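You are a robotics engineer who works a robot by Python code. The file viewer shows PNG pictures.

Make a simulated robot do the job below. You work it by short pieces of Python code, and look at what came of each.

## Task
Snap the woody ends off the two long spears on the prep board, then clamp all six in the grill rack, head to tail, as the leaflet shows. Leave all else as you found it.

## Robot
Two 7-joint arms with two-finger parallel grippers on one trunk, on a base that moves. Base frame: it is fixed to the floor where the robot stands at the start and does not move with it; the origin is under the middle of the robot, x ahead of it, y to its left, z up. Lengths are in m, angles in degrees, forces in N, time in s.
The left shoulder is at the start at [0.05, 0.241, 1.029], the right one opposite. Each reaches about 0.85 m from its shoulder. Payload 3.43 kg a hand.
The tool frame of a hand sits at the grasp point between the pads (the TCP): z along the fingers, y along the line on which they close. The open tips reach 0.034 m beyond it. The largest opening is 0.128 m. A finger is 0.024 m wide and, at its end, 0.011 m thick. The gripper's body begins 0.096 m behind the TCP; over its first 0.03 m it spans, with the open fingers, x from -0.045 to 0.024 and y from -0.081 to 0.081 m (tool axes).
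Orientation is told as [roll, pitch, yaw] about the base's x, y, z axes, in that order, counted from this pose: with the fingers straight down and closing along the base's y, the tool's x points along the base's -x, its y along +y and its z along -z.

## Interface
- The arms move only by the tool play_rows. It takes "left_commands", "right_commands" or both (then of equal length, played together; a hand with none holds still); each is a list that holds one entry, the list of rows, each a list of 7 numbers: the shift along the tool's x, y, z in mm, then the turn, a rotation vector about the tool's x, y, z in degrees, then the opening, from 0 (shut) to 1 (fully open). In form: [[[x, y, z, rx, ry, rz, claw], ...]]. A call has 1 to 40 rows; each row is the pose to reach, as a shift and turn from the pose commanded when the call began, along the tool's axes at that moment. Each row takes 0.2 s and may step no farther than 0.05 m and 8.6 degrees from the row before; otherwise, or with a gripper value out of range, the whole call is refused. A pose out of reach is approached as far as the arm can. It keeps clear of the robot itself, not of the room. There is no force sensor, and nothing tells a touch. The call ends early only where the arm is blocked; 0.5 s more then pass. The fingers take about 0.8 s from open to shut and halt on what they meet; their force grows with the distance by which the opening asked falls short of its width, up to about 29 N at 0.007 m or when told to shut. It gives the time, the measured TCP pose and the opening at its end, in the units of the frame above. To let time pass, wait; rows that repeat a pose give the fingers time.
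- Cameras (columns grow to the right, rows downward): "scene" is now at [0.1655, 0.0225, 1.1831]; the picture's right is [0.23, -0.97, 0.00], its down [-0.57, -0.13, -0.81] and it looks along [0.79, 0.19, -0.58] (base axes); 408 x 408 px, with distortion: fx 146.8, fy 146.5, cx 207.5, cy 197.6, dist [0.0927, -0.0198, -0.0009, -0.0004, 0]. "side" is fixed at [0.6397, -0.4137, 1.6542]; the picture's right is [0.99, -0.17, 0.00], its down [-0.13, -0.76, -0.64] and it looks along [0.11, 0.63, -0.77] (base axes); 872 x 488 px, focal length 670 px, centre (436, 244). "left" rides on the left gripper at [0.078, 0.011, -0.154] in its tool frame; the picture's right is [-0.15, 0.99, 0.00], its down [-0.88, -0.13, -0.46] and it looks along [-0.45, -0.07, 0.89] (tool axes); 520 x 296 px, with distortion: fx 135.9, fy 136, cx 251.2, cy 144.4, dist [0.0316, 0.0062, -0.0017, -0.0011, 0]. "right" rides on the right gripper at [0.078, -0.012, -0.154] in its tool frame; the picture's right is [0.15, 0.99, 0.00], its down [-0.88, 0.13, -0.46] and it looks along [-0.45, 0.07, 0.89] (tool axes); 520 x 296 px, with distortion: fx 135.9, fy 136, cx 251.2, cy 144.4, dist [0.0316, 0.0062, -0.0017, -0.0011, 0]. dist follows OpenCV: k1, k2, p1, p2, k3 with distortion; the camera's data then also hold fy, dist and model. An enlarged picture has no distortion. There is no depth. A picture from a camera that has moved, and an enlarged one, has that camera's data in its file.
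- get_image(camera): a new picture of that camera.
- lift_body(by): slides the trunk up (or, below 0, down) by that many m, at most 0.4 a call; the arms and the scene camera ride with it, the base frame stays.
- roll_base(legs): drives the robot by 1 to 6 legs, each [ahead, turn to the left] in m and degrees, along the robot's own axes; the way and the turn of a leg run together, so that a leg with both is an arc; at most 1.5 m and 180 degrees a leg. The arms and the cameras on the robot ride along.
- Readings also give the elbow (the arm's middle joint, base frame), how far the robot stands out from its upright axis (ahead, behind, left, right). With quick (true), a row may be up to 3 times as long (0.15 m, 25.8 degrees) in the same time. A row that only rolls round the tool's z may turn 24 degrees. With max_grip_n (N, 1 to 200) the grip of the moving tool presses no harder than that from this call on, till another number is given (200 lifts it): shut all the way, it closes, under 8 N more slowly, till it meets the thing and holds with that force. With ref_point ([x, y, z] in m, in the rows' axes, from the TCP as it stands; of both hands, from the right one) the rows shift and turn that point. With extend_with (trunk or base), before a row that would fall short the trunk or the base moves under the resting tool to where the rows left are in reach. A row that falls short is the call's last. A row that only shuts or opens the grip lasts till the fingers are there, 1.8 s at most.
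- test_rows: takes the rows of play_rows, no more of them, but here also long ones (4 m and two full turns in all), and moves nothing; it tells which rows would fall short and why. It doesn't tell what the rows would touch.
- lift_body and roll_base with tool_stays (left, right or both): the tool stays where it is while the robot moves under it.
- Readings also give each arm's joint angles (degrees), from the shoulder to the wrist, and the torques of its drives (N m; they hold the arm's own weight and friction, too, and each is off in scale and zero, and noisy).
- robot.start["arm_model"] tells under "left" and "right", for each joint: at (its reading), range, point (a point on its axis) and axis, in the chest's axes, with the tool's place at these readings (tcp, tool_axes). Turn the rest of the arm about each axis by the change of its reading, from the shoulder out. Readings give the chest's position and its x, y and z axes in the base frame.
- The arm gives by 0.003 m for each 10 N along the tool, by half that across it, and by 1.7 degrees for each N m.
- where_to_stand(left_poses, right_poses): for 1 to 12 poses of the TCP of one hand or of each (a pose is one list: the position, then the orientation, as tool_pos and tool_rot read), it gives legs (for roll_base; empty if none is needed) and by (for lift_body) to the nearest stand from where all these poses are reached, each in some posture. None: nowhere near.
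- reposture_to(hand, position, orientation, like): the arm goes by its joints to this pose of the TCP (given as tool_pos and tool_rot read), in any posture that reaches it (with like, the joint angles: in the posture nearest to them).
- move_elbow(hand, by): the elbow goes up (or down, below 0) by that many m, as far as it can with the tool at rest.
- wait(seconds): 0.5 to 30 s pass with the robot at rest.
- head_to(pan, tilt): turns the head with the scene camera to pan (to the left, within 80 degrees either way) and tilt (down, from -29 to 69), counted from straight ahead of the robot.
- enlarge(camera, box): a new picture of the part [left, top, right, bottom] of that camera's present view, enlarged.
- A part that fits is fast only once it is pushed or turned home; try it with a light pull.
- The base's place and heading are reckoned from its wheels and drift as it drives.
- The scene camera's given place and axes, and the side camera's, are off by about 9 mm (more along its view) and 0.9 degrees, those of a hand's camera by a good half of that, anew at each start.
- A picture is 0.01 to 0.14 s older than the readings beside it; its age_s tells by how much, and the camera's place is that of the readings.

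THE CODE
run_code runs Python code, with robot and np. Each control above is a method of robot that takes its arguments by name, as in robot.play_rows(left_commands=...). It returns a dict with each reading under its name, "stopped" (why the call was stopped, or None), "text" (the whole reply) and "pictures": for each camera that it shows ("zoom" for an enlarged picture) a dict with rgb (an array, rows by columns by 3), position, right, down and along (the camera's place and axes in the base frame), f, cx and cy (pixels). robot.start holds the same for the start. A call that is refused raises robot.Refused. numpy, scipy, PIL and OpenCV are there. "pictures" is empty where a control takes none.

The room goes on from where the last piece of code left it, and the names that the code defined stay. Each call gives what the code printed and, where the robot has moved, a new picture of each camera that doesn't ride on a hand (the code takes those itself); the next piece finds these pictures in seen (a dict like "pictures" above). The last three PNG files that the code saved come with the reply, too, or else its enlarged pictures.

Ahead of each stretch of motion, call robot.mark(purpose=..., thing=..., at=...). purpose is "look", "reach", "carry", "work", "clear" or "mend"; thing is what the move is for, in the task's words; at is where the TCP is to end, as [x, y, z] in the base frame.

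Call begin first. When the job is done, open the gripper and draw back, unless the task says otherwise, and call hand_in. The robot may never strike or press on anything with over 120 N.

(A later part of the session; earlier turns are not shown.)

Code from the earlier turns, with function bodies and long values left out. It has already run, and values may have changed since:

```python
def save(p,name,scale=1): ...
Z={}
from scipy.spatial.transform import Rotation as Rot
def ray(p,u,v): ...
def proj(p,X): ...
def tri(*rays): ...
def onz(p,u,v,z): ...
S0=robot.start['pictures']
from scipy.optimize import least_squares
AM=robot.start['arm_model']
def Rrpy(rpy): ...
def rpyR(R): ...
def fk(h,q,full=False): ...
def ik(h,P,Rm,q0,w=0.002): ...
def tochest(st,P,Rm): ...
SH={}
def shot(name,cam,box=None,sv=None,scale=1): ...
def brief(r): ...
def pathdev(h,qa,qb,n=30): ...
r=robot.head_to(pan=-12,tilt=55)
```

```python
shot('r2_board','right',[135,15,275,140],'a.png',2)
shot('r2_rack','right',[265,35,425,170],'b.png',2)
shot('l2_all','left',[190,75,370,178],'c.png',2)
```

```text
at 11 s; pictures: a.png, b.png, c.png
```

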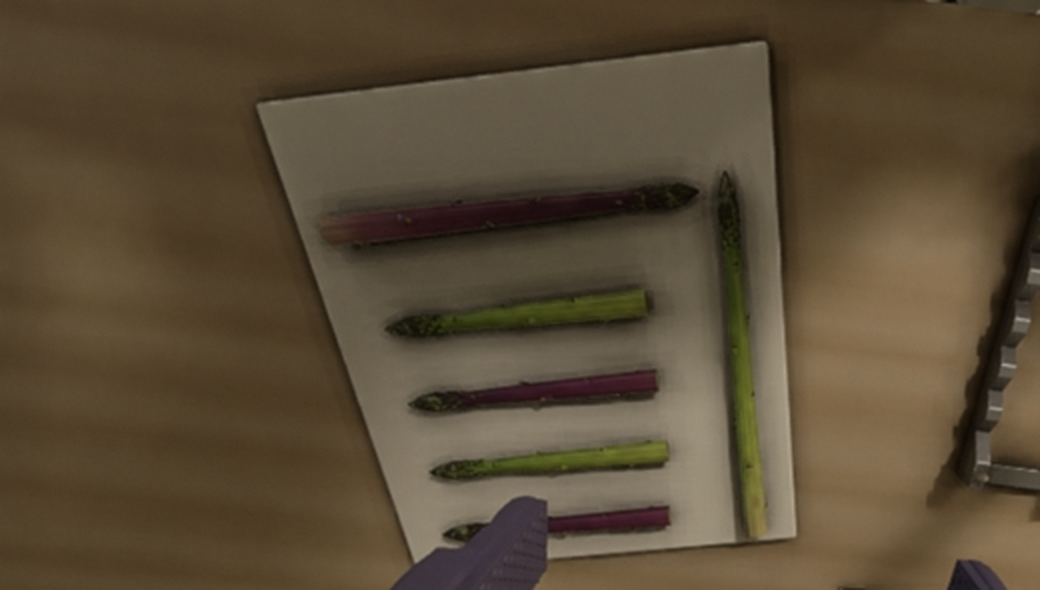

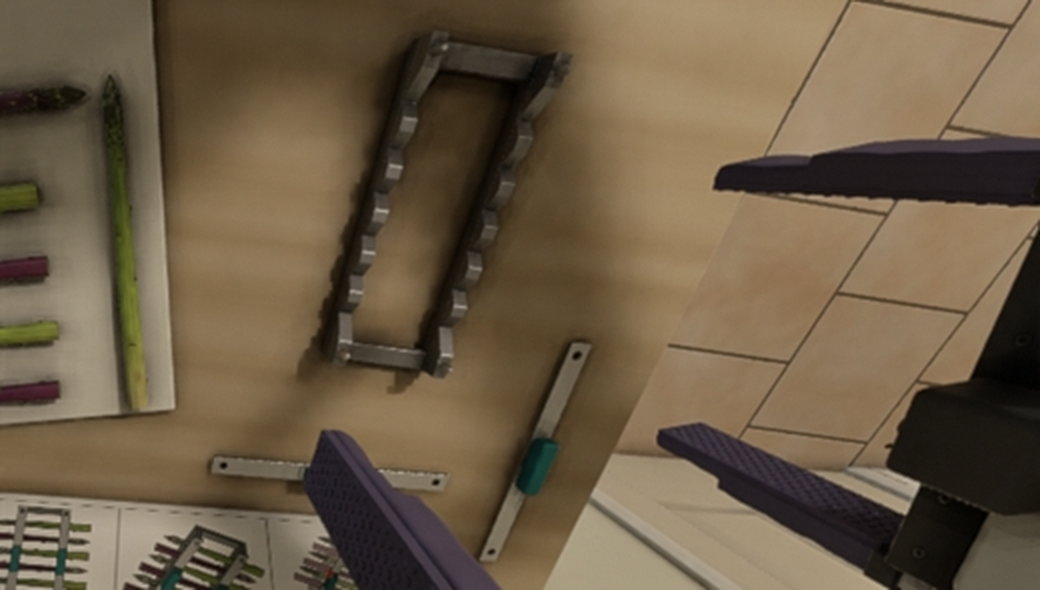

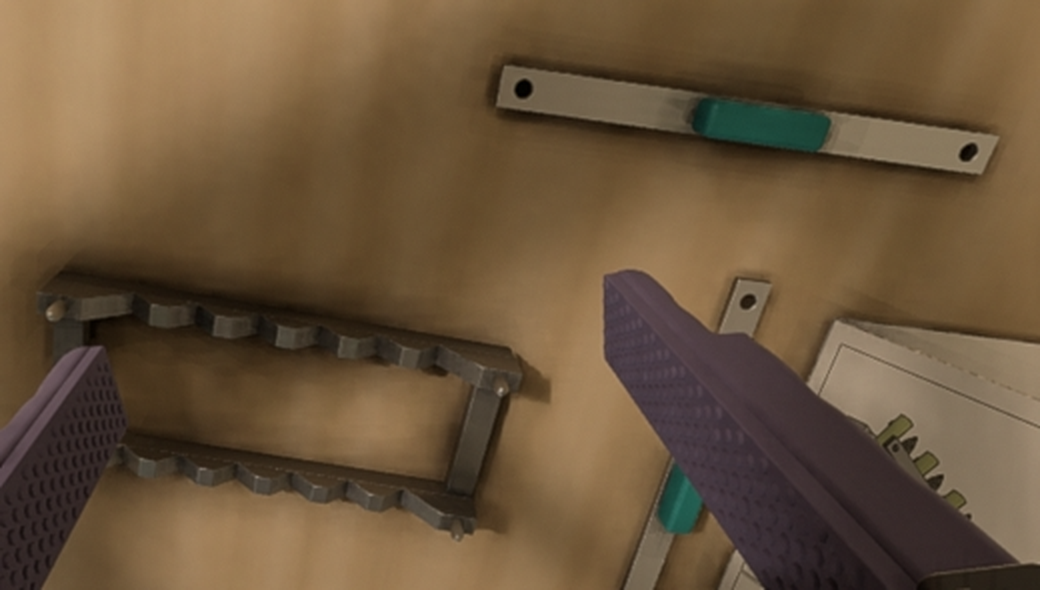

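```python
shot('s2_rf','scene',[150,40,270,140],'a.png',2.4)
shot('s2_lf','scene',[15,155,85,235],'b.png',2)
save(SH['d1_rackN'],'c.png')
```

```text
at 11 s; pictures: a.png, b.png, c.png
```

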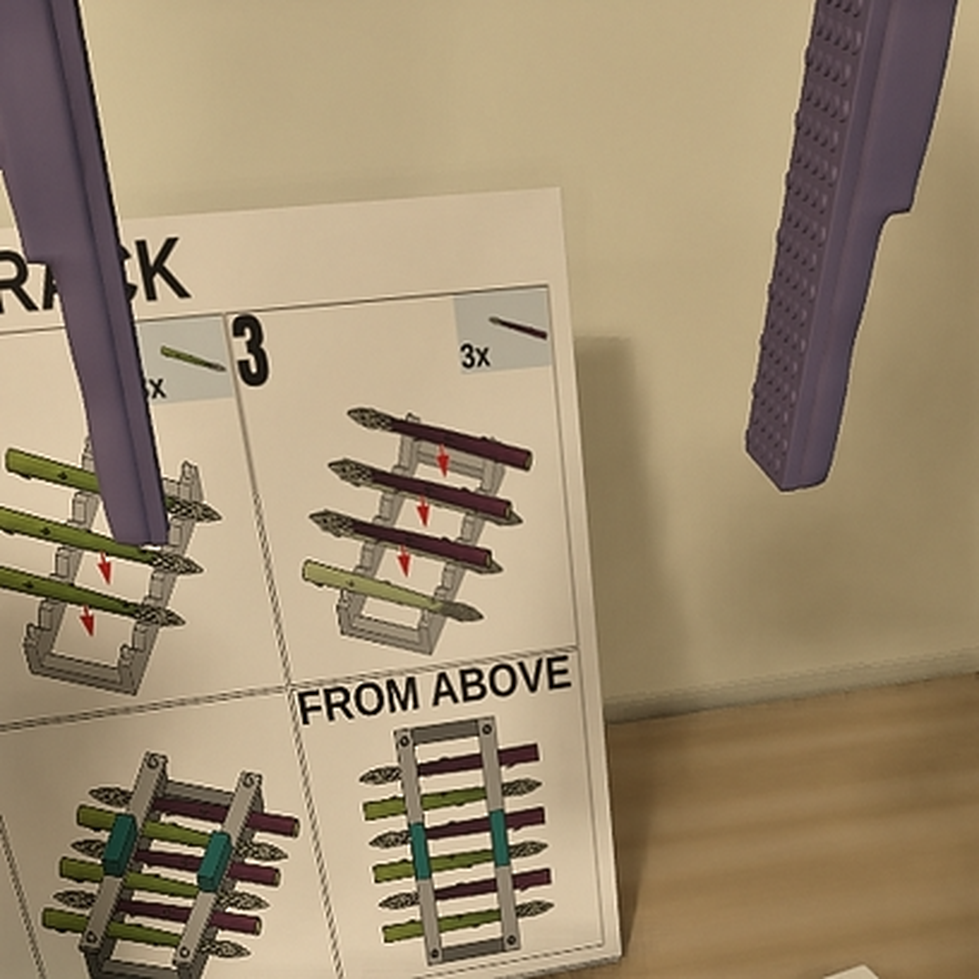

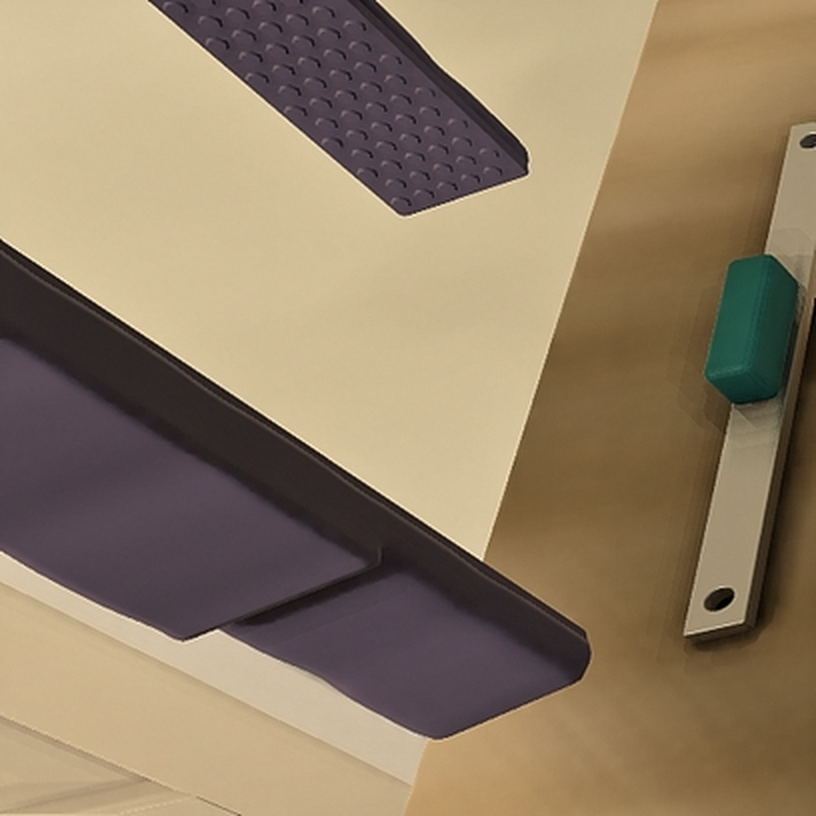

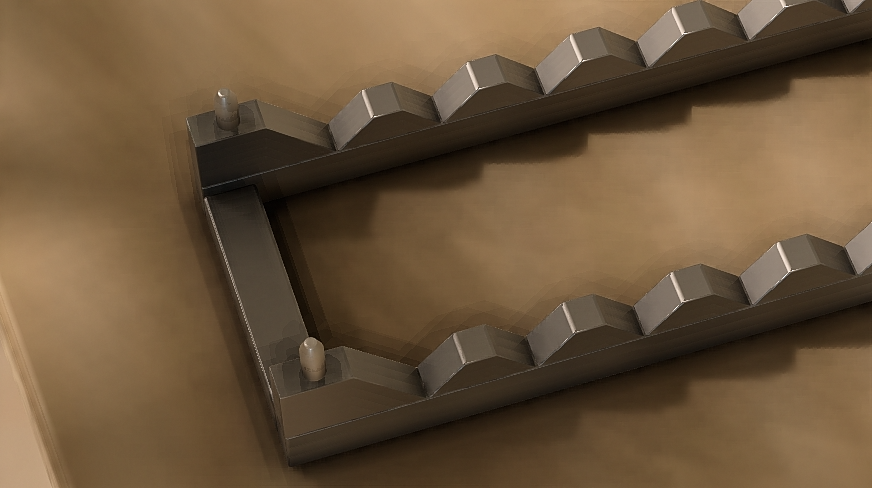

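```python
save(SH['d1_rackF'],'a.png');save(SH['d1_barA'],'b.png');save(SH['d1_barB2'],'c.png')
```

```text
at 11 s; pictures: a.png, b.png, c.png
```

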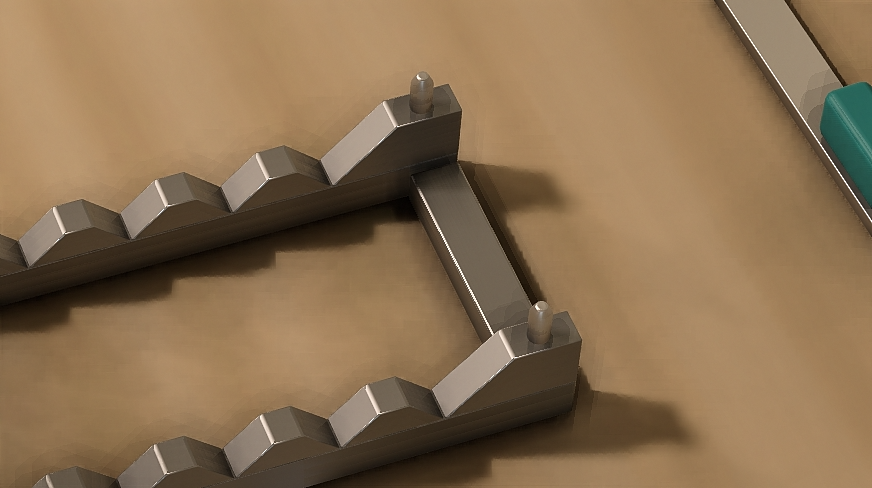

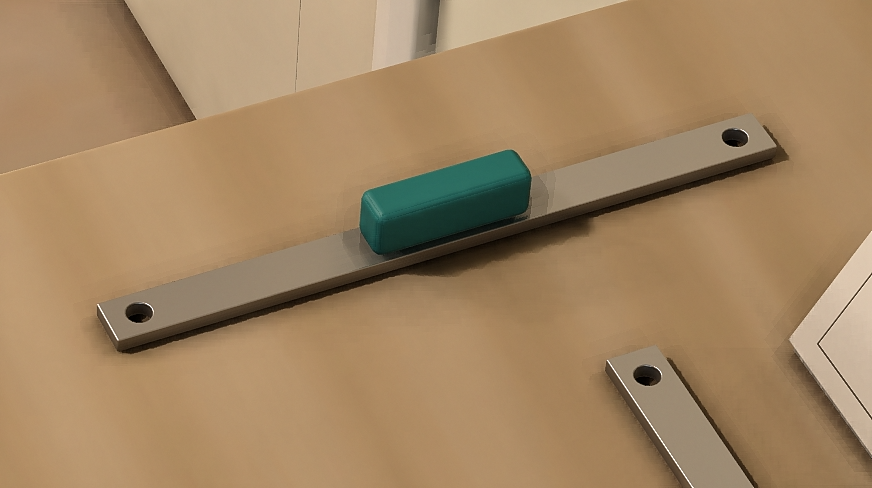

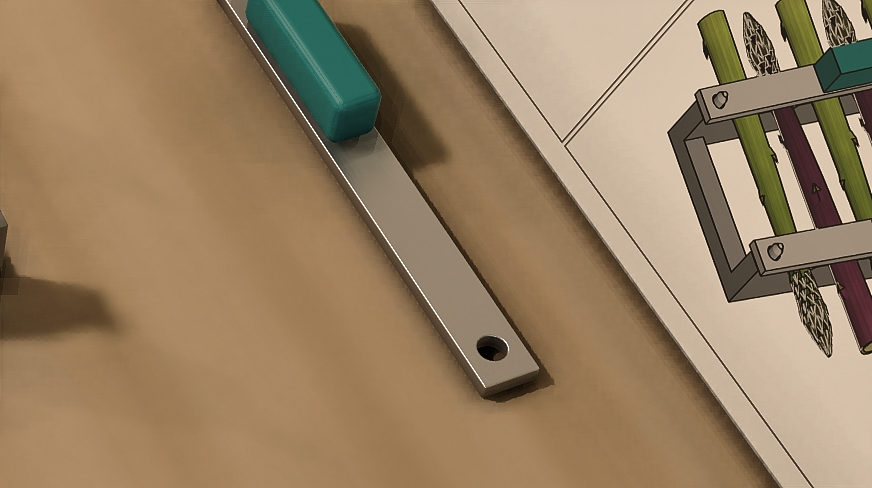

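```python
MOUNT={}
for h in('left','right'):
    p=S0[h];Rc=np.c_[p['right'],p['down'],p['along']];A=np.array(AM[h]['tool_axes']).T
    U,_,Vt=np.linalg.svd(A);A=U@Vt;U,_,Vt=np.linalg.svd(Rc);Rc=U@Vt
    P=np.array(AM[h]['tcp'])+[0,0,1.0285]
    MOUNT[h]=(A.T@(p['position']-P),A.T@Rc);print(h,MOUNT[h][0])
def camR(p):
    U,_,Vt=np.linalg.svd(np.c_[p['right'],p['down'],p['along']]);return U@Vt
def toolfromcam(h,p):
    A=camR(p)@MOUNT[h][1].T;return p['position']-A@MOUNT[h][0],A
def toolnow(h): return toolfromcam(h,robot.get_image(camera=h)['pictures'][h])
EP={0:{h:toolfromcam(h,S0[h])+(0.128,) for h in('left','right')},
    1:{h:toolfromcam(h,SH[h[0]+'1'])+(0.128,) for h in('left','right')},
    2:{h:toolfromcam(h,SH[h[0]+'2'])+(0.128,) for h in('left','right')}}
for e in EP:
    for h in EP[e]: print(e,h,EP[e][h][0],rpyR(EP[e][h][1]))
for k,c,s in(('s_rack','scene',2),('s_board','scene',2),('d_board','side',1),('d_rack','side',1),('d_bars','side',1)):
    SH[k]=dict(Z[k],cam=c,scale=s)
SH['d1_rackN']['scale']=1
OBS=[]
def ob(s,ep,sig=1.5,**kw):
    for k,v in kw.items(): OBS.append((s,ep,k,np.array(v,float)/SH[s]['scale'],sig/SH[s]['scale']))
# tool points: T + hand + x sign + y sign
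ob('s_rack',0,2,NL=(313,507),NR=(551,513),FL=(371,282),FR=(559,288),An=(95,370),Af=(161,212),Bl=(295,263),Br=(688,267))
ob('s_board',0,2,glt=(229,473),plt=(251,460),g1b=(270,393),p1b=(227,352),g2b=(187,316),g1t=(574,374),p1t=(516,336),g2t=(462,301),p2t=(423,269),bFR=(436,259))
ob('s0_rf1',0,3,Trpp=(431,636));ob('s0_rf2',0,3,Trpm=(394,611),Trmm=(329,540));ob('s0_lf',0,3,Tlpp=(146,549),Tlmp=(233,493),Tlpm=(648,637))
ob('r0_f',0,1.5,Trpm=(165,125),Trmm=(165,230),Trpp=(788,214),Trmp=(757,309))
ob('l0_f',0,1.5,Tlpm=(200,227),Tlmm=(231,324),Tlpp=(841,136),Tlmp=(842,244))
ob('d0_rf',0,4,Trmm=(572,392));ob('d1_lf',1,4,Tlmp=(435,405));ob('d1_rf',1,4,Trmm=(547,335));ob('s1_lf',1,3,Tlpp=(495,220),Tlmp=(592,214))
ob('s2_rack',2,2,NL=(216,835),NR=(614,745),FL=(303,107),FR=(603,56))
ob('s2_bars',2,1.5,An=(102,799),Af=(184,392),Bl=(377,477),Br=(884,382),FL=(438,627),FR=(698,580))
ob('s2_board',2,2,bNL=(340,868),bNR=(954,548),bFR=(522,137),bFL=(23,305),glt=(326,683),plt=(353,647),g1b=(365,494),p1b=(308,412),g2b=(256,340),p2b=(219,270),g1t=(690,363),p1t=(622,294),g2t=(559,233),p2t=(511,174))
ob('s2_board',2,4,plb=(813,438),glb=(84,286))
ob('r2_board',2,2,bNL=(766,42),bNR=(257,104),bFL=(796,537),glt=(726,171),plt=(699,192),g1t=(386,329),p1t=(408,404),g2t=(429,472),p2t=(443,535),g1b=(646,303),p1b=(657,382),g2b=(668,453),p2b=(669,517),plb=(322,230),glb=(756,535))
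ob('r2_rack',2,1.5,An=(577,355),Af=(491,552),Bl=(436,482),Br=(223,465));ob('r2_rack',2,3,FR=(343,357),FL=(444,371),Tlmp=(658,432),Tlpp=(701,423))
ob('l2_all',2,1.5,An=(523,89),Af=(968,152),Bl=(748,301),NL=(53,315),FL=(501,391),FR=(458,536))
ob('s2_rf',2,3,Trpp=(166,544),Trpm=(783,491),Trmm=(745,451));ob('s2_lf',2,3,Tlpp=(403,216),Tlmp=(528,174))
ob('d2_lf',2,3,Tlmp=(713,164),Tlpp=(654,114),Tlmm=(285,395))
ob('d1_rackN',1,1.5,NL=(224,93),NR=(311,341));ob('d1_rackF',1,1.5,FL=(422,76),FR=(541,305))
ob('d1_barA',1,1,An=(139,312),Af=(735,137),Bl=(647,375));ob('d1_barB2',1,1,Br=(492,348))
ob('d_board',0,2,bNL=(36,381),bFL=(490,114),glt=(164,362),plt=(198,380));ob('d_board',0,3,g1b=(340,386),p1b=(414,338),g2b=(488,292),p2b=(564,257))
CAMS=['scene','side','left','right'];CAL={c:np.zeros(6) for c in CAMS};CAL['odo']=np.zeros(3);CAL['pad']=np.zeros(3);PT={}
def odoT(o):
    Rz=Rot.from_rotvec([0,0,o[2]]).as_matrix();c=np.array([0.7,0,0]);return Rz,c-Rz@c+[o[0],o[1],0]
def corr(p,ep=2,cal=None):
    cal=cal or CAL;c=cal[p['cam']];Rc=camR(p);pos=p['position']+Rc@c[:3];Rc=Rc@Rot.from_rotvec(c[3:]).as_matrix()
    if ep<2 or p['cam']=='side':
        Rz,t=odoT(cal['odo']);pos=Rz@pos+t;Rc=Rz@Rc
    q={k:v for k,v in p.items() if k in('f','cx','cy','fy','dist','scale','cam')};q.update(position=pos,right=Rc[:,0],down=Rc[:,1],along=Rc[:,2]);return q
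def padpt(name,ep,cal):
    h={'l':'left','r':'right'}[name[1]];P,A,op=EP[ep][h];sx=1 if name[2]=='p' else -1;sy=1 if name[3]=='p' else -1
    X=P+A@np.array([sx*(0.012+cal['pad'][0]),sy*(op/2+cal['pad'][1]),0.034+cal['pad'][2]])
    if ep<2: Rz,t=odoT(cal['odo']);X=Rz@X+t
    return X
SAMEZ=[['An','Af','Bl','Br'],['NL','NR','FL','FR'],['bNL','bNR','bFR','bFL']]
def BA(show=3.0):
    names=sorted({o[2] for o in OBS if o[2][0]!='T'})
    for n in names:
        if n not in PT: PT[n]=tri(*[ray(corr(SH[o[0]],o[1]),*o[3]) for o in OBS if o[2]==n])[0]
    def unpack(x):
        cal={c:x[6*i:6*i+6] for i,c in enumerate(CAMS)};cal['odo']=x[24:27];cal['pad']=x[27:30]
        return cal,{n:x[30+3*i:33+3*i] for i,n in enumerate(names)}
    def res(x,split=False):
        cal,pt=unpack(x);out=[];cache={}
        for s,ep,n,uv,sig in OBS:
            if (s,ep) not in cache: cache[s,ep]=corr(SH[s],ep,cal)
            X=padpt(n,ep,cal) if n[0]=='T' else pt[n]
            out.append((proj(cache[s,ep],X)-uv)/sig)
        if split: return out
        for c in CAMS:
            k=1 if c in('scene','side') else .55
            out+= [cal[c][:3]/(0.007*k),cal[c][3:]/np.radians(0.7*k)]
        out+=[cal['odo']/[.01,.01,.015],cal['pad']/0.0007]
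        for g in SAMEZ:
            z=np.array([pt[n][2] for n in g]);out.append((z-z.mean())/0.0002)
        return np.concatenate(out)
    x0=np.concatenate([CAL[c] for c in CAMS]+[CAL['odo'],CAL['pad']]+[PT[n] for n in names])
    s=least_squares(res,x0,loss='soft_l1',f_scale=2,x_scale=1e-3,max_nfev=25)
    cal,pt=unpack(s.x);CAL.update(cal);PT.update(pt)
    rr=res(s.x,True);print('rms',np.sqrt(np.mean(np.concatenate(rr)**2)))
    for o,e in zip(OBS,rr):
        if np.linalg.norm(e)>show: print('  big',o[0],o[2],e*o[4]*SH[o[0]]['scale'])
    for c in CAMS: print(c,CAL[c][:3]*1000,np.degrees(CAL[c][3:]))
    print('odo',CAL['odo'],'pad',CAL['pad'])
    cov=np.linalg.inv(s.jac.T@s.jac);sd=np.sqrt(np.diag(cov))
    return {n:sd[30+3*i:33+3*i] for i,n in enumerate(names)}
SD=BA()
for n in PT: print(n,PT[n],SD[n]*1000)
D=lambda a,b:np.linalg.norm(PT[a]-PT[b])
print(D('An','Af'),D('Bl','Br'),D('NL','FL'),D('NR','FR'),D('NL','NR'),D('FL','FR'))
```

```text
left [ 0.0785  0.0107 -0.1542]
right [ 0.0781 -0.0117 -0.1542]
0 left [0.3359 0.2853 1.033 ] [ 0.0229 -0.0459  0.0745]
0 right [ 0.4358 -0.0634  1.0839] [ 0.0172 -0.0115 -0.0229]
1 left [0.38   0.2394 1.0494] [  0.0222   0.0286 -70.1004]
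1 right [ 0.4347 -0.0642  1.1843] [-0.0615 -0.07    0.0189]
2 left [0.7381 0.2643 1.0495] [ -0.023   -0.0941 -61.6731]
2 right [ 0.838  -0.025   1.1826] [ 0.0264 -0.0328  8.424 ]
rms 0.5109643126868242
scene [-17.3078  -0.0041  -8.1213] [0.2276 0.4324 0.031 ]
side [-0.0095  1.6134 -1.6889] [0.0841 0.0831 0.2986]
left [ 2.36   -2.9147 -3.6443] [ 0.1332 -0.0112  0.153 ]
right [ -2.0628  -1.0459 -10.2569] [-0.1257 -0.4275 -0.1392]
odo [0.0004 0.0032 0.0015] pad [-0.0005  0.0009 -0.0006]
Af [0.9716 0.3745 0.8642] [0.9158 0.9012 1.1907]
An [0.7848 0.3345 0.8643] [0.4968 0.6971 1.1713]
Bl [0.9206 0.2859 0.8642] [0.7353 0.6818 1.1786]
Br [0.9601 0.0987 0.8643] [0.8339 0.495  1.1815]
FL [0.8197 0.2211 0.9017] [0.483  0.4653 0.9745]
FR [0.8327 0.1426 0.9016] [0.4884 0.4002 0.9784]
NL [0.6314 0.1912 0.9017] [0.3592 0.4711 0.9642]
NR [0.6443 0.1128 0.9017] [0.3733 0.4325 0.976 ]
bFL [0.9213 0.0389 0.8676] [1.195  0.8032 1.5274]
bFR [ 1.0327 -0.2359  0.8676] [2.4566 1.3096 1.5303]
bNL [ 0.6465 -0.0733  0.8676] [0.6052 0.591  1.523 ]
bNR [ 0.7586 -0.3487  0.8676] [0.9838 1.3337 1.5312]
g1b [ 0.7952 -0.1059  0.8763] [0.9753 0.649  1.5261]
g1t [ 0.8593 -0.2674  0.8747] [1.4873 1.2645 1.8059]
g2b [ 0.8843 -0.0699  0.8759] [1.2755 0.6702 1.6529]
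g2t [ 0.9486 -0.2315  0.8742] [1.9987 1.2576 2.0172]
glb [0.9262 0.009  0.8738] [2.9757 1.3089 4.9579]
glt [ 0.712  -0.0776  0.8742] [0.7032 0.5589 1.4048]
p1b [ 0.8397 -0.088   0.8766] [1.1214 0.6504 1.5912]
p1t [ 0.9045 -0.2501  0.8742] [1.723  1.2606 1.9112]
p2b [ 0.9302 -0.0573  0.8764] [1.711  0.7842 2.3781]
p2t [ 0.9945 -0.2182  0.8745] [2.3656 1.3123 2.1509]
plb [ 0.8128 -0.3069  0.8757] [1.6622 2.8213 4.3684]
plt [ 0.7267 -0.0898  0.874 ] [0.7244 0.5693 1.394 ]
0.19098001636374873 0.19135271764243075 0.1906778697169645 0.19074803307495689 0.07940590437293758 0.07956450024402854
at 11 s; pictures: none, as the robot has not moved
```

```python
def unit(v): v=np.array(v,float);return v/np.linalg.norm(v)
def rackframe():
    c=np.mean([PT[n] for n in('NL','NR','FL','FR')],0);ex=PT['FL']+PT['FR']-PT['NL']-PT['NR'];ex[2]=0;ex=unit(ex)
    return c,ex,np.array([-ex[1],ex[0],0])
RC,RX,RY=rackframe();print(RC,np.degrees(np.arctan2(RX[1],RX[0])))
def C(s,ep=2): return corr(SH[s],ep)
def rayS(s,u,v,ep=2): return ray(C(s,ep),u/SH[s]['scale'],v/SH[s]['scale'])
def onplane(s,u,v,P,n,ep=2):
    o,d=rayS(s,u,v,ep);return o+d*((P-o)@n)/(d@n)
def zS(s,u,v,z,ep=2): return onplane(s,u,v,np.array([0,0,z]),np.array([0,0,1.]),ep)
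def rk(X): return np.array([(X-RC)@RX,(X-RC)@RY,X[2]])
print('V6 right rail outer',rk(tri(rayS('s2_rack',652,186),rayS('d1_rackF',443,417,1))[0]))
print('V1 right rail outer',rk(tri(rayS('s2_rack',668,666),rayS('d1_rackN',426,397,1))[0]))
print('V6 left rail inner',rk(tri(rayS('s2_rack',359,237),rayS('d1_rackF',331,185,1))[0]))
print('post top FR corner',rk(tri(rayS('s2_rack',632,54),rayS('d1_rackF',581,338,1))[0]))
yo=RC-RY*0.0447
for s,uv in [('d1_rackN',(426,397)),('d1_rackN',(534,366)),('d1_rackN',(643,336)),('d1_rackN',(749,304)),('d1_rackN',(855,274)),('d1_rackF',(443,417)),('d1_rackN',(464,363)),('d1_rackN',(494,354)),('d1_rackN',(281,398)),('d1_rackN',(350,378)),('d1_rackN',(291,465)),('d1_rackF',(513,359)),('d1_rackF',(581,338))]:
    print(s,uv,rk(onplane(s,*uv,yo,RY,1)))
def width(s,a,b,X,ep=2):
    o,d1=rayS(s,*a,ep);_,d2=rayS(s,*b,ep);return np.linalg.norm(d1-d2)*np.linalg.norm(X-o)
print('pin dia',width('d1_rackF',(529,328),(553,328),PT['FR'],1),'hole',width('d1_barB2',(477,348),(508,348),PT['Br'],1))
ax=unit(PT['Af']-PT['An']);ay=np.array([-ax[1],ax[0],0]);Ac=(PT['Af']+PT['An'])/2
for uv in [(97,305),(118,342),(753,114),(777,145)]:
    X=zS('d1_barA',*uv,PT['An'][2],1)-Ac;print('bar corner',X@ax,X@ay)
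for uv in [(381,220),(531,175),(384,255),(529,212)]:
    X=onplane('d1_barA',*uv,Ac-ay*0.007,ay,1);print('handle',(X-Ac)@ax,X[2])
shot('s2_pl','scene',[225,180,300,235],'a.png',2.4)
shot('r2_pl','right',[160,40,250,92],'b.png',2)
shot('s2_gl','scene',[185,165,245,230],'c.png',2.4)
```

```text
[0.732  0.1669 0.9017] 8.998783491805439
V6 right rail outer [ 0.0694 -0.0448  0.873 ]
V1 right rail outer [-0.0697 -0.0444  0.8725]
V6 left rail inner [0.0693 0.0347 0.8734]
post top FR corner [ 0.1055 -0.0443  0.8892]
d1_rackN (426, 397) [-0.0699 -0.0447  0.8727]
d1_rackN (534, 366) [-0.0424 -0.0447  0.8729]
d1_rackN (643, 336) [-0.0143 -0.0447  0.8725]
d1_rackN (749, 304) [ 0.0134 -0.0447  0.8733]
d1_rackN (855, 274) [ 0.0414 -0.0447  0.8732]
d1_rackF (443, 417) [ 0.0694 -0.0447  0.873 ]
d1_rackN (464, 363) [-0.0598 -0.0447  0.8825]
d1_rackN (494, 354) [-0.0522 -0.0447  0.8827]
d1_rackN (281, 398) [-0.105  -0.0447  0.8894]
d1_rackN (350, 378) [-0.0879 -0.0447  0.8897]
d1_rackN (291, 465) [-0.1049 -0.0447  0.8601]
d1_rackF (513, 359) [ 0.0871 -0.0447  0.8895]
d1_rackF (581, 338) [ 0.1053 -0.0447  0.8902]
pin dia 0.005891541837694582 hole 0.00756197017559858
bar corner -0.10542782561056874 0.0071929695334907225
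bar corner -0.10539002520474555 -0.008466340339768657
bar corner 0.10517103952407798 0.006697198679252293
bar corner 0.10539384411081897 -0.007742288179308106
handle -0.024050258967454757 0.8808531966172097
handle 0.02331114411074005 0.881284530671309
handle -0.022170768764001716 0.8660706560319876
handle 0.02413446796508296 0.8661375811282198
at 11 s; pictures: a.png, b.png, c.png
```

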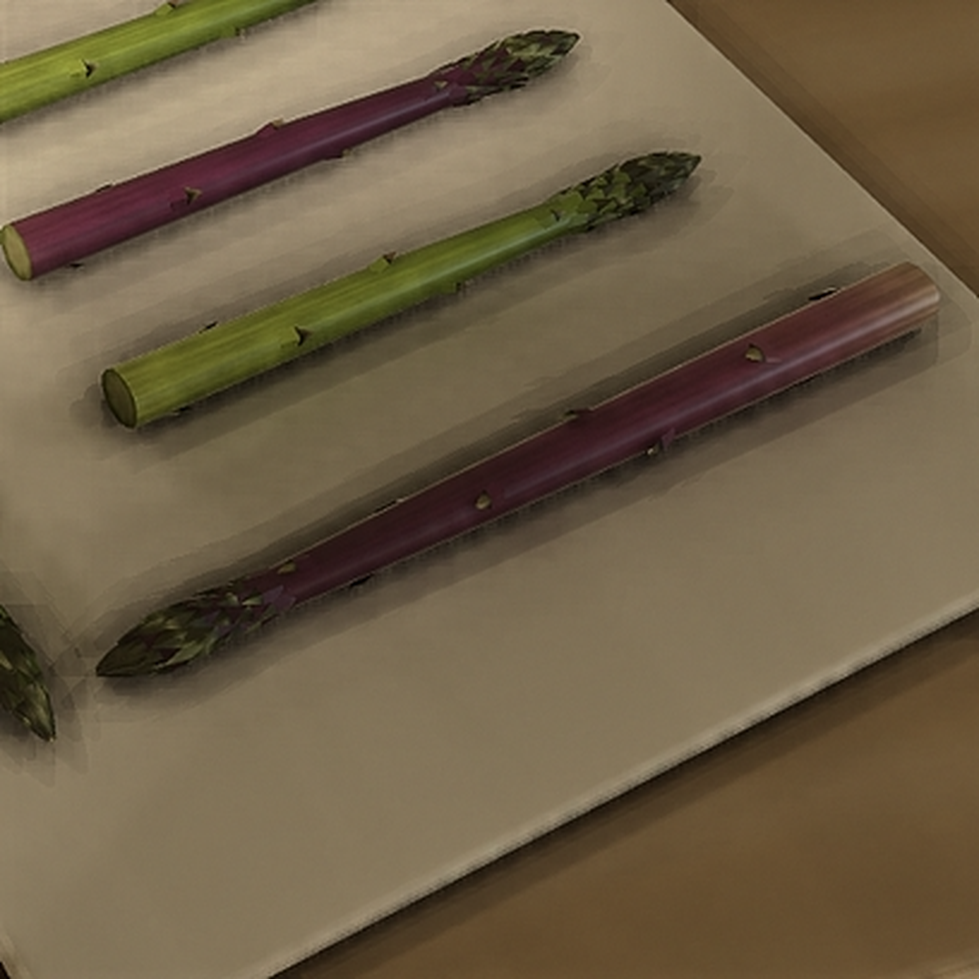

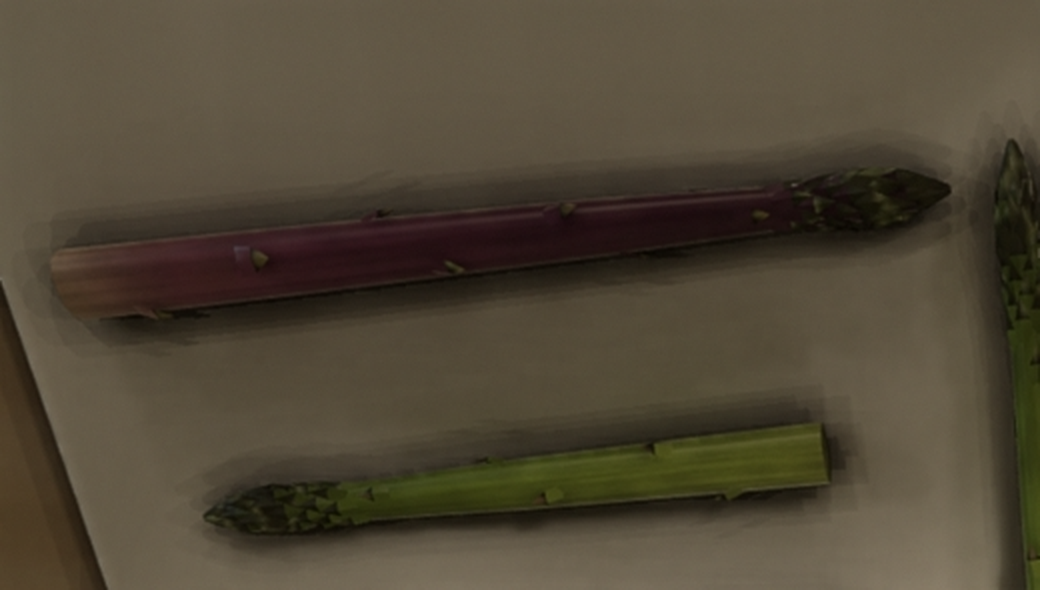

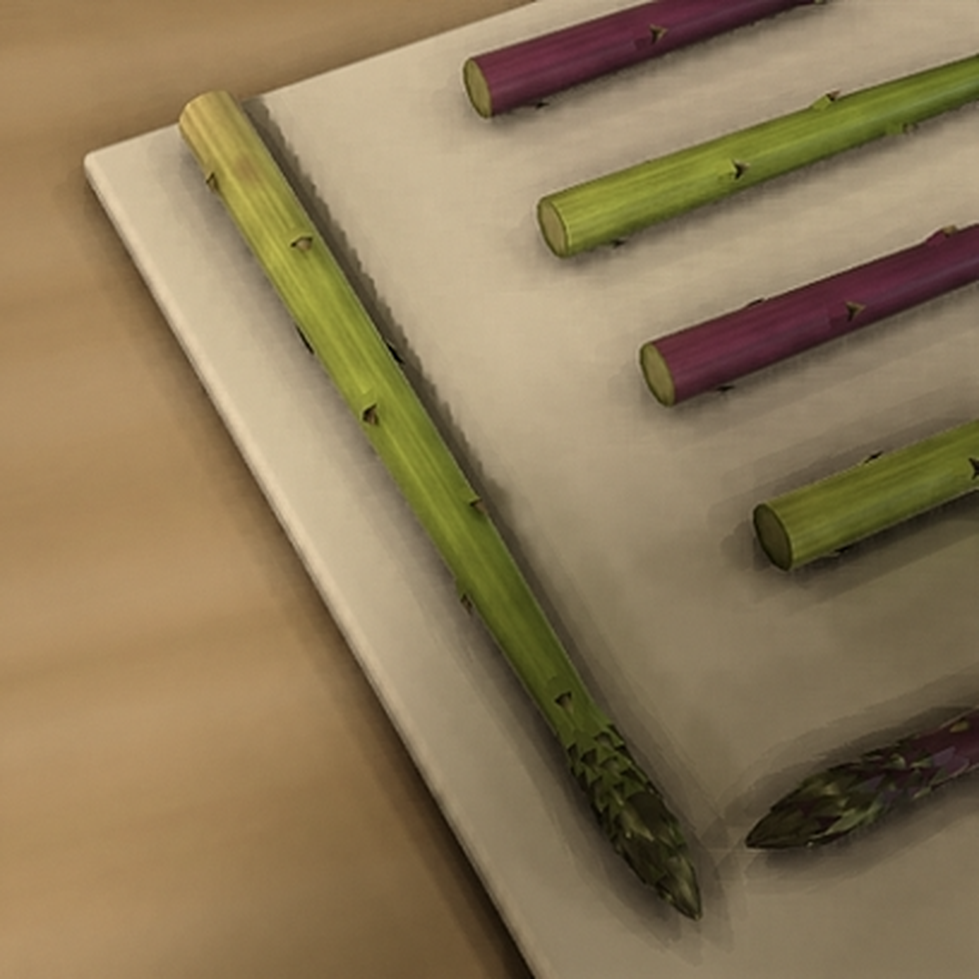

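```python
from scipy.interpolate import PchipInterpolator, CubicHermiteSpline
print('pl dia',width('s2_pl',(870,280),(893,341),PT['plb']),width('s2_pl',(530,437),(553,499),(PT['plb']+PT['plt'])/2),'g1',width('s2_pl',(135,360),(157,420),PT['g1b']),width('s2_pl',(350,277),(369,332),(PT['g1b']+PT['g1t'])/2))
TIP=0.034
# a key is [x,y,z of the fingertips' middle, roll,pitch,yaw, opening in m]
CMD={}
def keyof(P,A,op,near=None):
    e=rpyR(A)
    if near is not None: e[2]+=360*np.round((near-e[2])/360)
    return np.r_[P+A[:,2]*TIP,e,op]
def poseof(k):
    A=Rrpy(k[3:6]);return np.array(k[:3])-A[:,2]*TIP,A
def meas(h):
    P,A=toolnow(h);return keyof(P,A,CMD[h][6] if h in CMD else 0.128,CMD[h][5] if h in CMD else None)
def sync(h): CMD[h]=meas(h)
sync('left');sync('right');print(CMD)
def interp(k0,keys,ts):
    K=np.array([k0]+[list(k) for k in keys],float);T=np.r_[0,ts].astype(float)
    d=PchipInterpolator(T,K).derivative()(T) if len(T)>2 else np.zeros_like(K)
    d[0]=0.35*(K[1]-K[0])/(T[1]-T[0]);d[-1]=0
    return CubicHermiteSpline(T,K,d)(np.arange(1,int(T[-1])+1))
def torows(k0,ks):
    P0,A0=poseof(k0);rows=[];Pp,Ap=P0,A0;ms=mr=0
    for k in ks:
        P,A=poseof(k)
        ms=max(ms,np.linalg.norm(P-Pp));mr=max(mr,np.degrees(Rot.from_matrix(Ap.T@A).magnitude()));Pp,Ap=P,A
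        rows.append([float(v) for v in np.r_[A0.T@(P-P0)*1000,np.degrees(Rot.from_matrix(A0.T@A).as_rotvec()),np.clip(k[6]/0.128,0,1)]])
    return rows,ms,mr
LAST={}
def go(ts,left=None,right=None,test=False,dense=False,quiet=False,**kw):
    args={};ends={}
    for h,keys in(('left',left),('right',right)):
        if keys is None: continue
        ks=np.array(keys) if dense else interp(CMD[h],keys,ts[h] if isinstance(ts,dict) else ts)
        rows,ms,mr=torows(CMD[h],ks);args[h+'_commands']=[rows];ends[h]=ks[-1].copy();LAST[h]=ks
        if not quiet: print(h,len(rows),'rows, max step %.3f m %.1f deg, min z %.4f'%(ms,mr,ks[:,2].min()))
    if test:
        r=robot.test_rows(**args);print(r['text']);return r
    r=robot.play_rows(**args,**kw)
    CMD.update(ends);brief(r)
    if r['stopped'] or 'short' in r['text']: print(r['text'])
    for h in ends: print(' ',h,'measured-commanded (mm,deg)',np.round((meas(h)-CMD[h])[:6]*[1e3,1e3,1e3,1,1,1],2))
    LAST['r']=r;return r
def tcp(k): return [float(round(v,4)) for v in poseof(k)[0]]
def grip(G,yaw,pitch,depth,op):
    # finger's centre line passes G; its lowest corner is depth below G
    A=Rrpy([0,pitch,yaw]);th=np.radians(abs(pitch));d=(depth-0.012*np.sin(th))/np.cos(th)
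    return np.r_[np.array(G)+A[:,2]*d,0,pitch,yaw,op]
def up(k,dz,op=None):
    k=np.array(k,float);k[2]+=dz
    if op is not None:k[6]=op
    return k
PT['plb']=tri(rayS('s2_pl',921,288),rayS('r2_pl',70,282))[0];print(PT['plb'])
u=unit(PT['plb']-PT['plt']);yawP=np.degrees(np.arctan2(u[1],u[0]));print(yawP,np.linalg.norm(PT['plb']-PT['plt']))
GL=PT['plt']+u*0.125;GR=PT['plt']+u*0.209;GL[2]=0.8757;GR[2]=0.8763
kL=grip(GL,yawP,-15,0.0057,0.042);kR=grip(GR,yawP,15,0.0063,0.042);print(kL,kR)
go([13],left=[up(kL,0.035)],right=[up(kR,0.035)],test=True)
go([13,17],left=[up(kL,0.035),kL],right=[up(kR,0.035),kR],test=True)
```

```text
pl dia 0.015770798794980646 0.014834624294609581 g1 0.01479399140653201 0.014310333350233588
{'left': array([  0.7381,   0.2643,   1.0155,  -0.023 ,  -0.0941, -61.6731,   0.128 ]), 'right': array([ 0.838 , -0.025 ,  1.1486,  0.0264, -0.0328,  8.424 ,  0.128 ])}
[ 0.811  -0.3011  0.8816]
-68.24624141731222 0.22762721439187883
[  0.7732  -0.2065   0.8731   0.     -15.     -68.2462   0.042 ] [  0.8038  -0.2831   0.8731   0.      15.     -68.2462   0.042 ]
left 13 rows, max step 0.052 m 1.8 deg, min z 0.9081
right 13 rows, max step 0.039 m 8.5 deg, min z 0.9081
every row is in reach
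left 17 rows, max step 0.051 m 1.8 deg, min z 0.8731
right 17 rows, max step 0.038 m 8.5 deg, min z 0.8731
every row is in reach
at 11 s; pictures: scene, side
```

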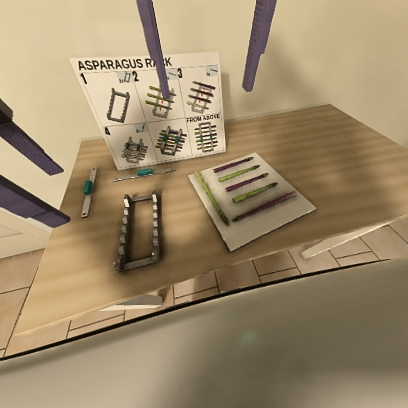

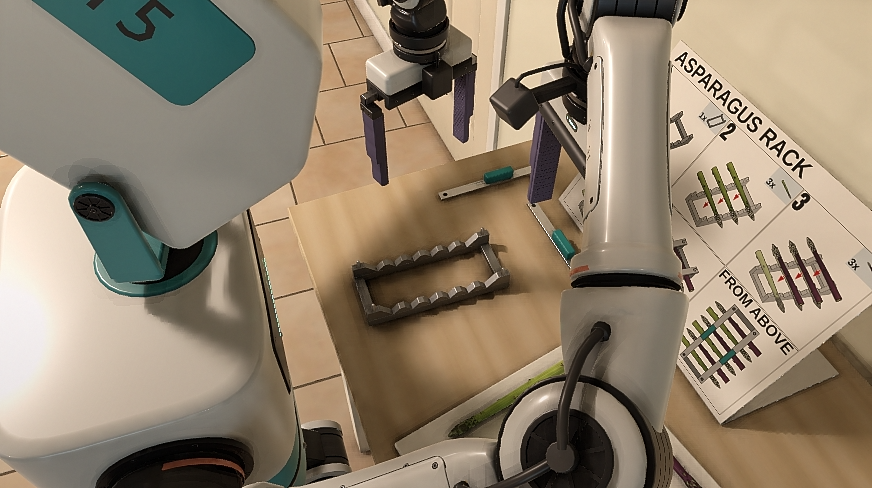

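```python
a=zS('s2_pl',921,288,0.8763);b=zS('r2_pl',70,282,0.8763);print(a,b);PT['plb']=(a+b)/2
u=unit(PT['plb']-PT['plt']);yawP=np.degrees(np.arctan2(u[1],u[0]))
GL=PT['plt']+u*0.125;GR=PT['plt']+u*0.209;GL[2]=0.8757;GR[2]=0.8763
kL=grip(GL,yawP,-15,0.0057,0.042);kR=grip(GR,yawP,15,0.0063,0.042)
robot.mark(purpose='reach',thing='long purple spear',at=tcp(kL))
go([16],left=[up(kL,0.03)],right=[up(kR,0.03)])
shot('l3','left',None,'a.png',2);shot('r3','right',None,'b.png',2)
shot('s3_pl','scene',[225,170,310,240],'c.png',2.4)
```

```text
[ 0.8147 -0.3064  0.8763] [ 0.8119 -0.303   0.8763]
left 16 rows, max step 0.042 m 1.4 deg, min z 0.9031
right 16 rows, max step 0.032 m 6.9 deg, min z 0.9031
stopped None t 14.6
left [0.7697, -0.1974, 0.9372] [-0.1, -14.9, -68.4] 0.042 [104.2, -16.2, -96.1, 79.9, 100.5, -68.5, 18.9]
right [0.8054, -0.2934, 0.9382] [0.0, 15.0, -68.0] 0.0421 [115.4, 78.6, -111.0, 115.2, -70.1, 85.7, -67.9]
robot x, y, heading [0.3942, -0.0249, 8.5]
chest position [0.3971, -0.0275, 1.1285]
head pan, tilt [-12.0, 55.0]
  left measured-commanded (mm,deg) [ 0.46  0.39  0.48  0.08 -0.06 -0.15]
  right measured-commanded (mm,deg) [-1.97 -3.24  1.34 -0.   -0.12 -0.09]
at 15 s; pictures: scene, side, a.png, b.png, c.png
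```

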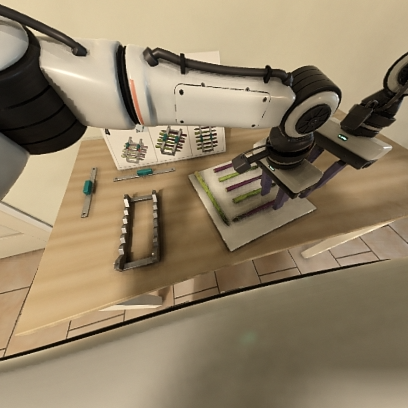

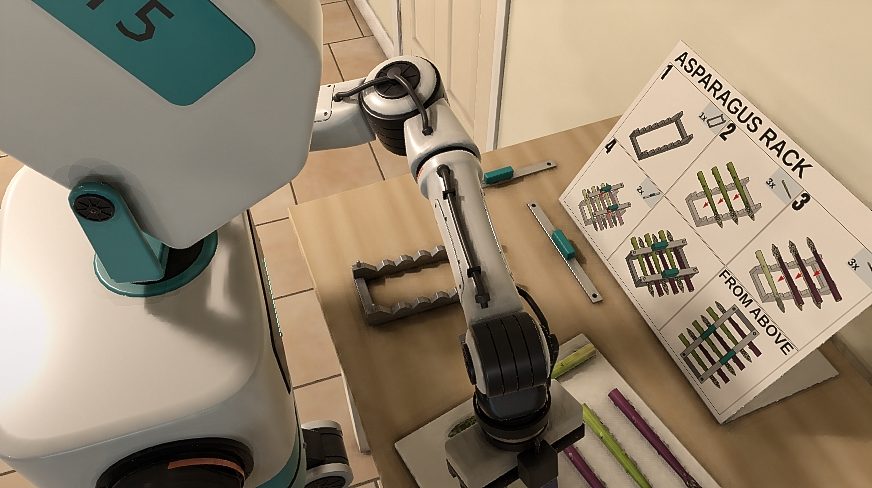

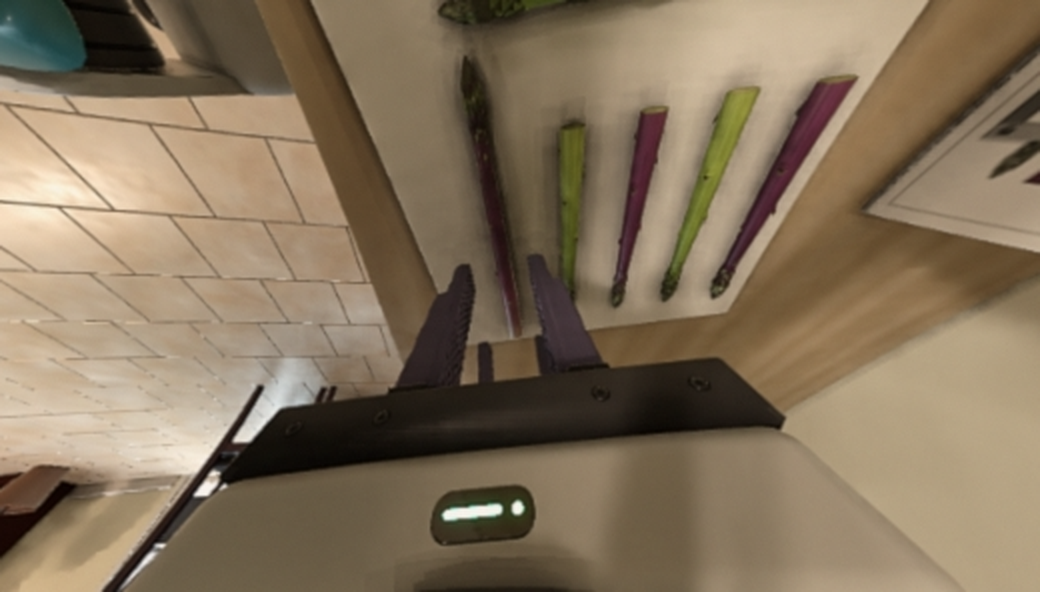

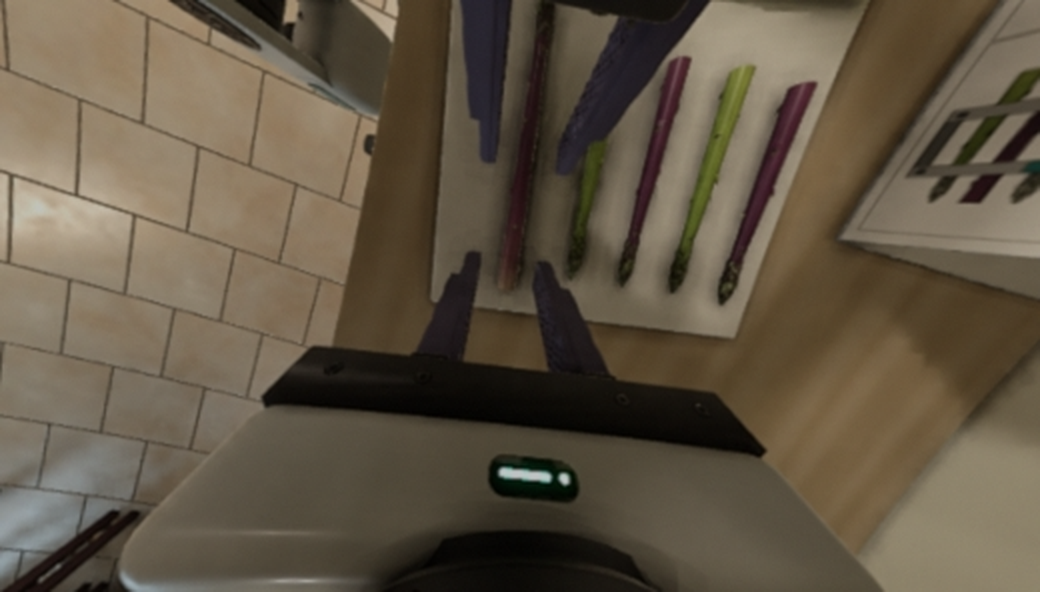

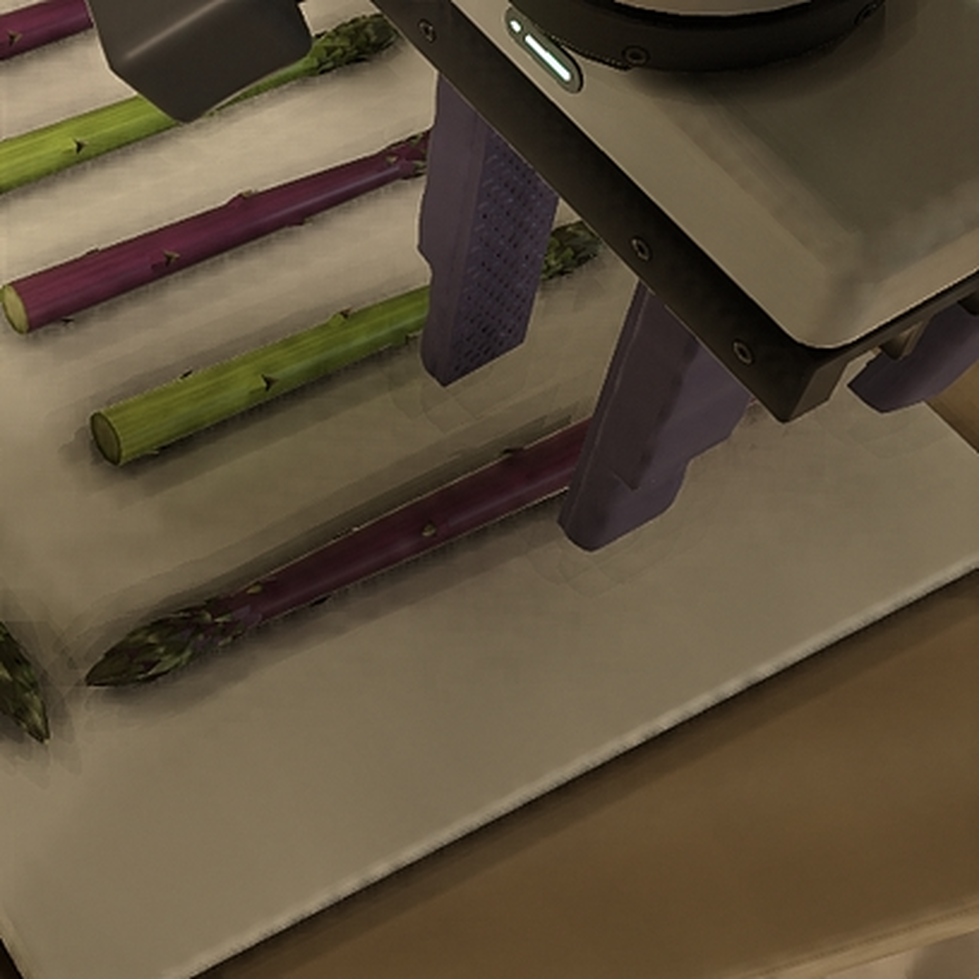

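```python
shot('l3_z','left',[205,15,440,180],'a.png',2);shot('r3_z','right',[205,20,420,175],'b.png',2)
shot('r3_zz','right',[215,60,310,165],'c.png',2)
EP[3]={h:toolfromcam(h,SH[h[0]+'3'])+(0.042,) for h in('left','right')}
for h in EP[3]:
    r=LAST['r'];q=np.array(r[h+'_joint angles']);P,A=fk(h,q);Rb=np.array(r['chest axes']).T
    print(h,EP[3][h][0],r[h+'_tool_pos'],Rb@P+r['chest position'],poseof(CMD[h])[0])
```

```text
left [ 0.7708 -0.1978  0.9364] [0.7697, -0.1974, 0.9372] [ 0.7702 -0.197   0.9373] [ 0.7704 -0.1982  0.9359]
right [ 0.8058 -0.2942  0.9373] [0.8054, -0.2934, 0.9382] [ 0.8069 -0.2929  0.9382] [ 0.8078 -0.291   0.9359]
at 15 s; pictures: a.png, b.png, c.png
```

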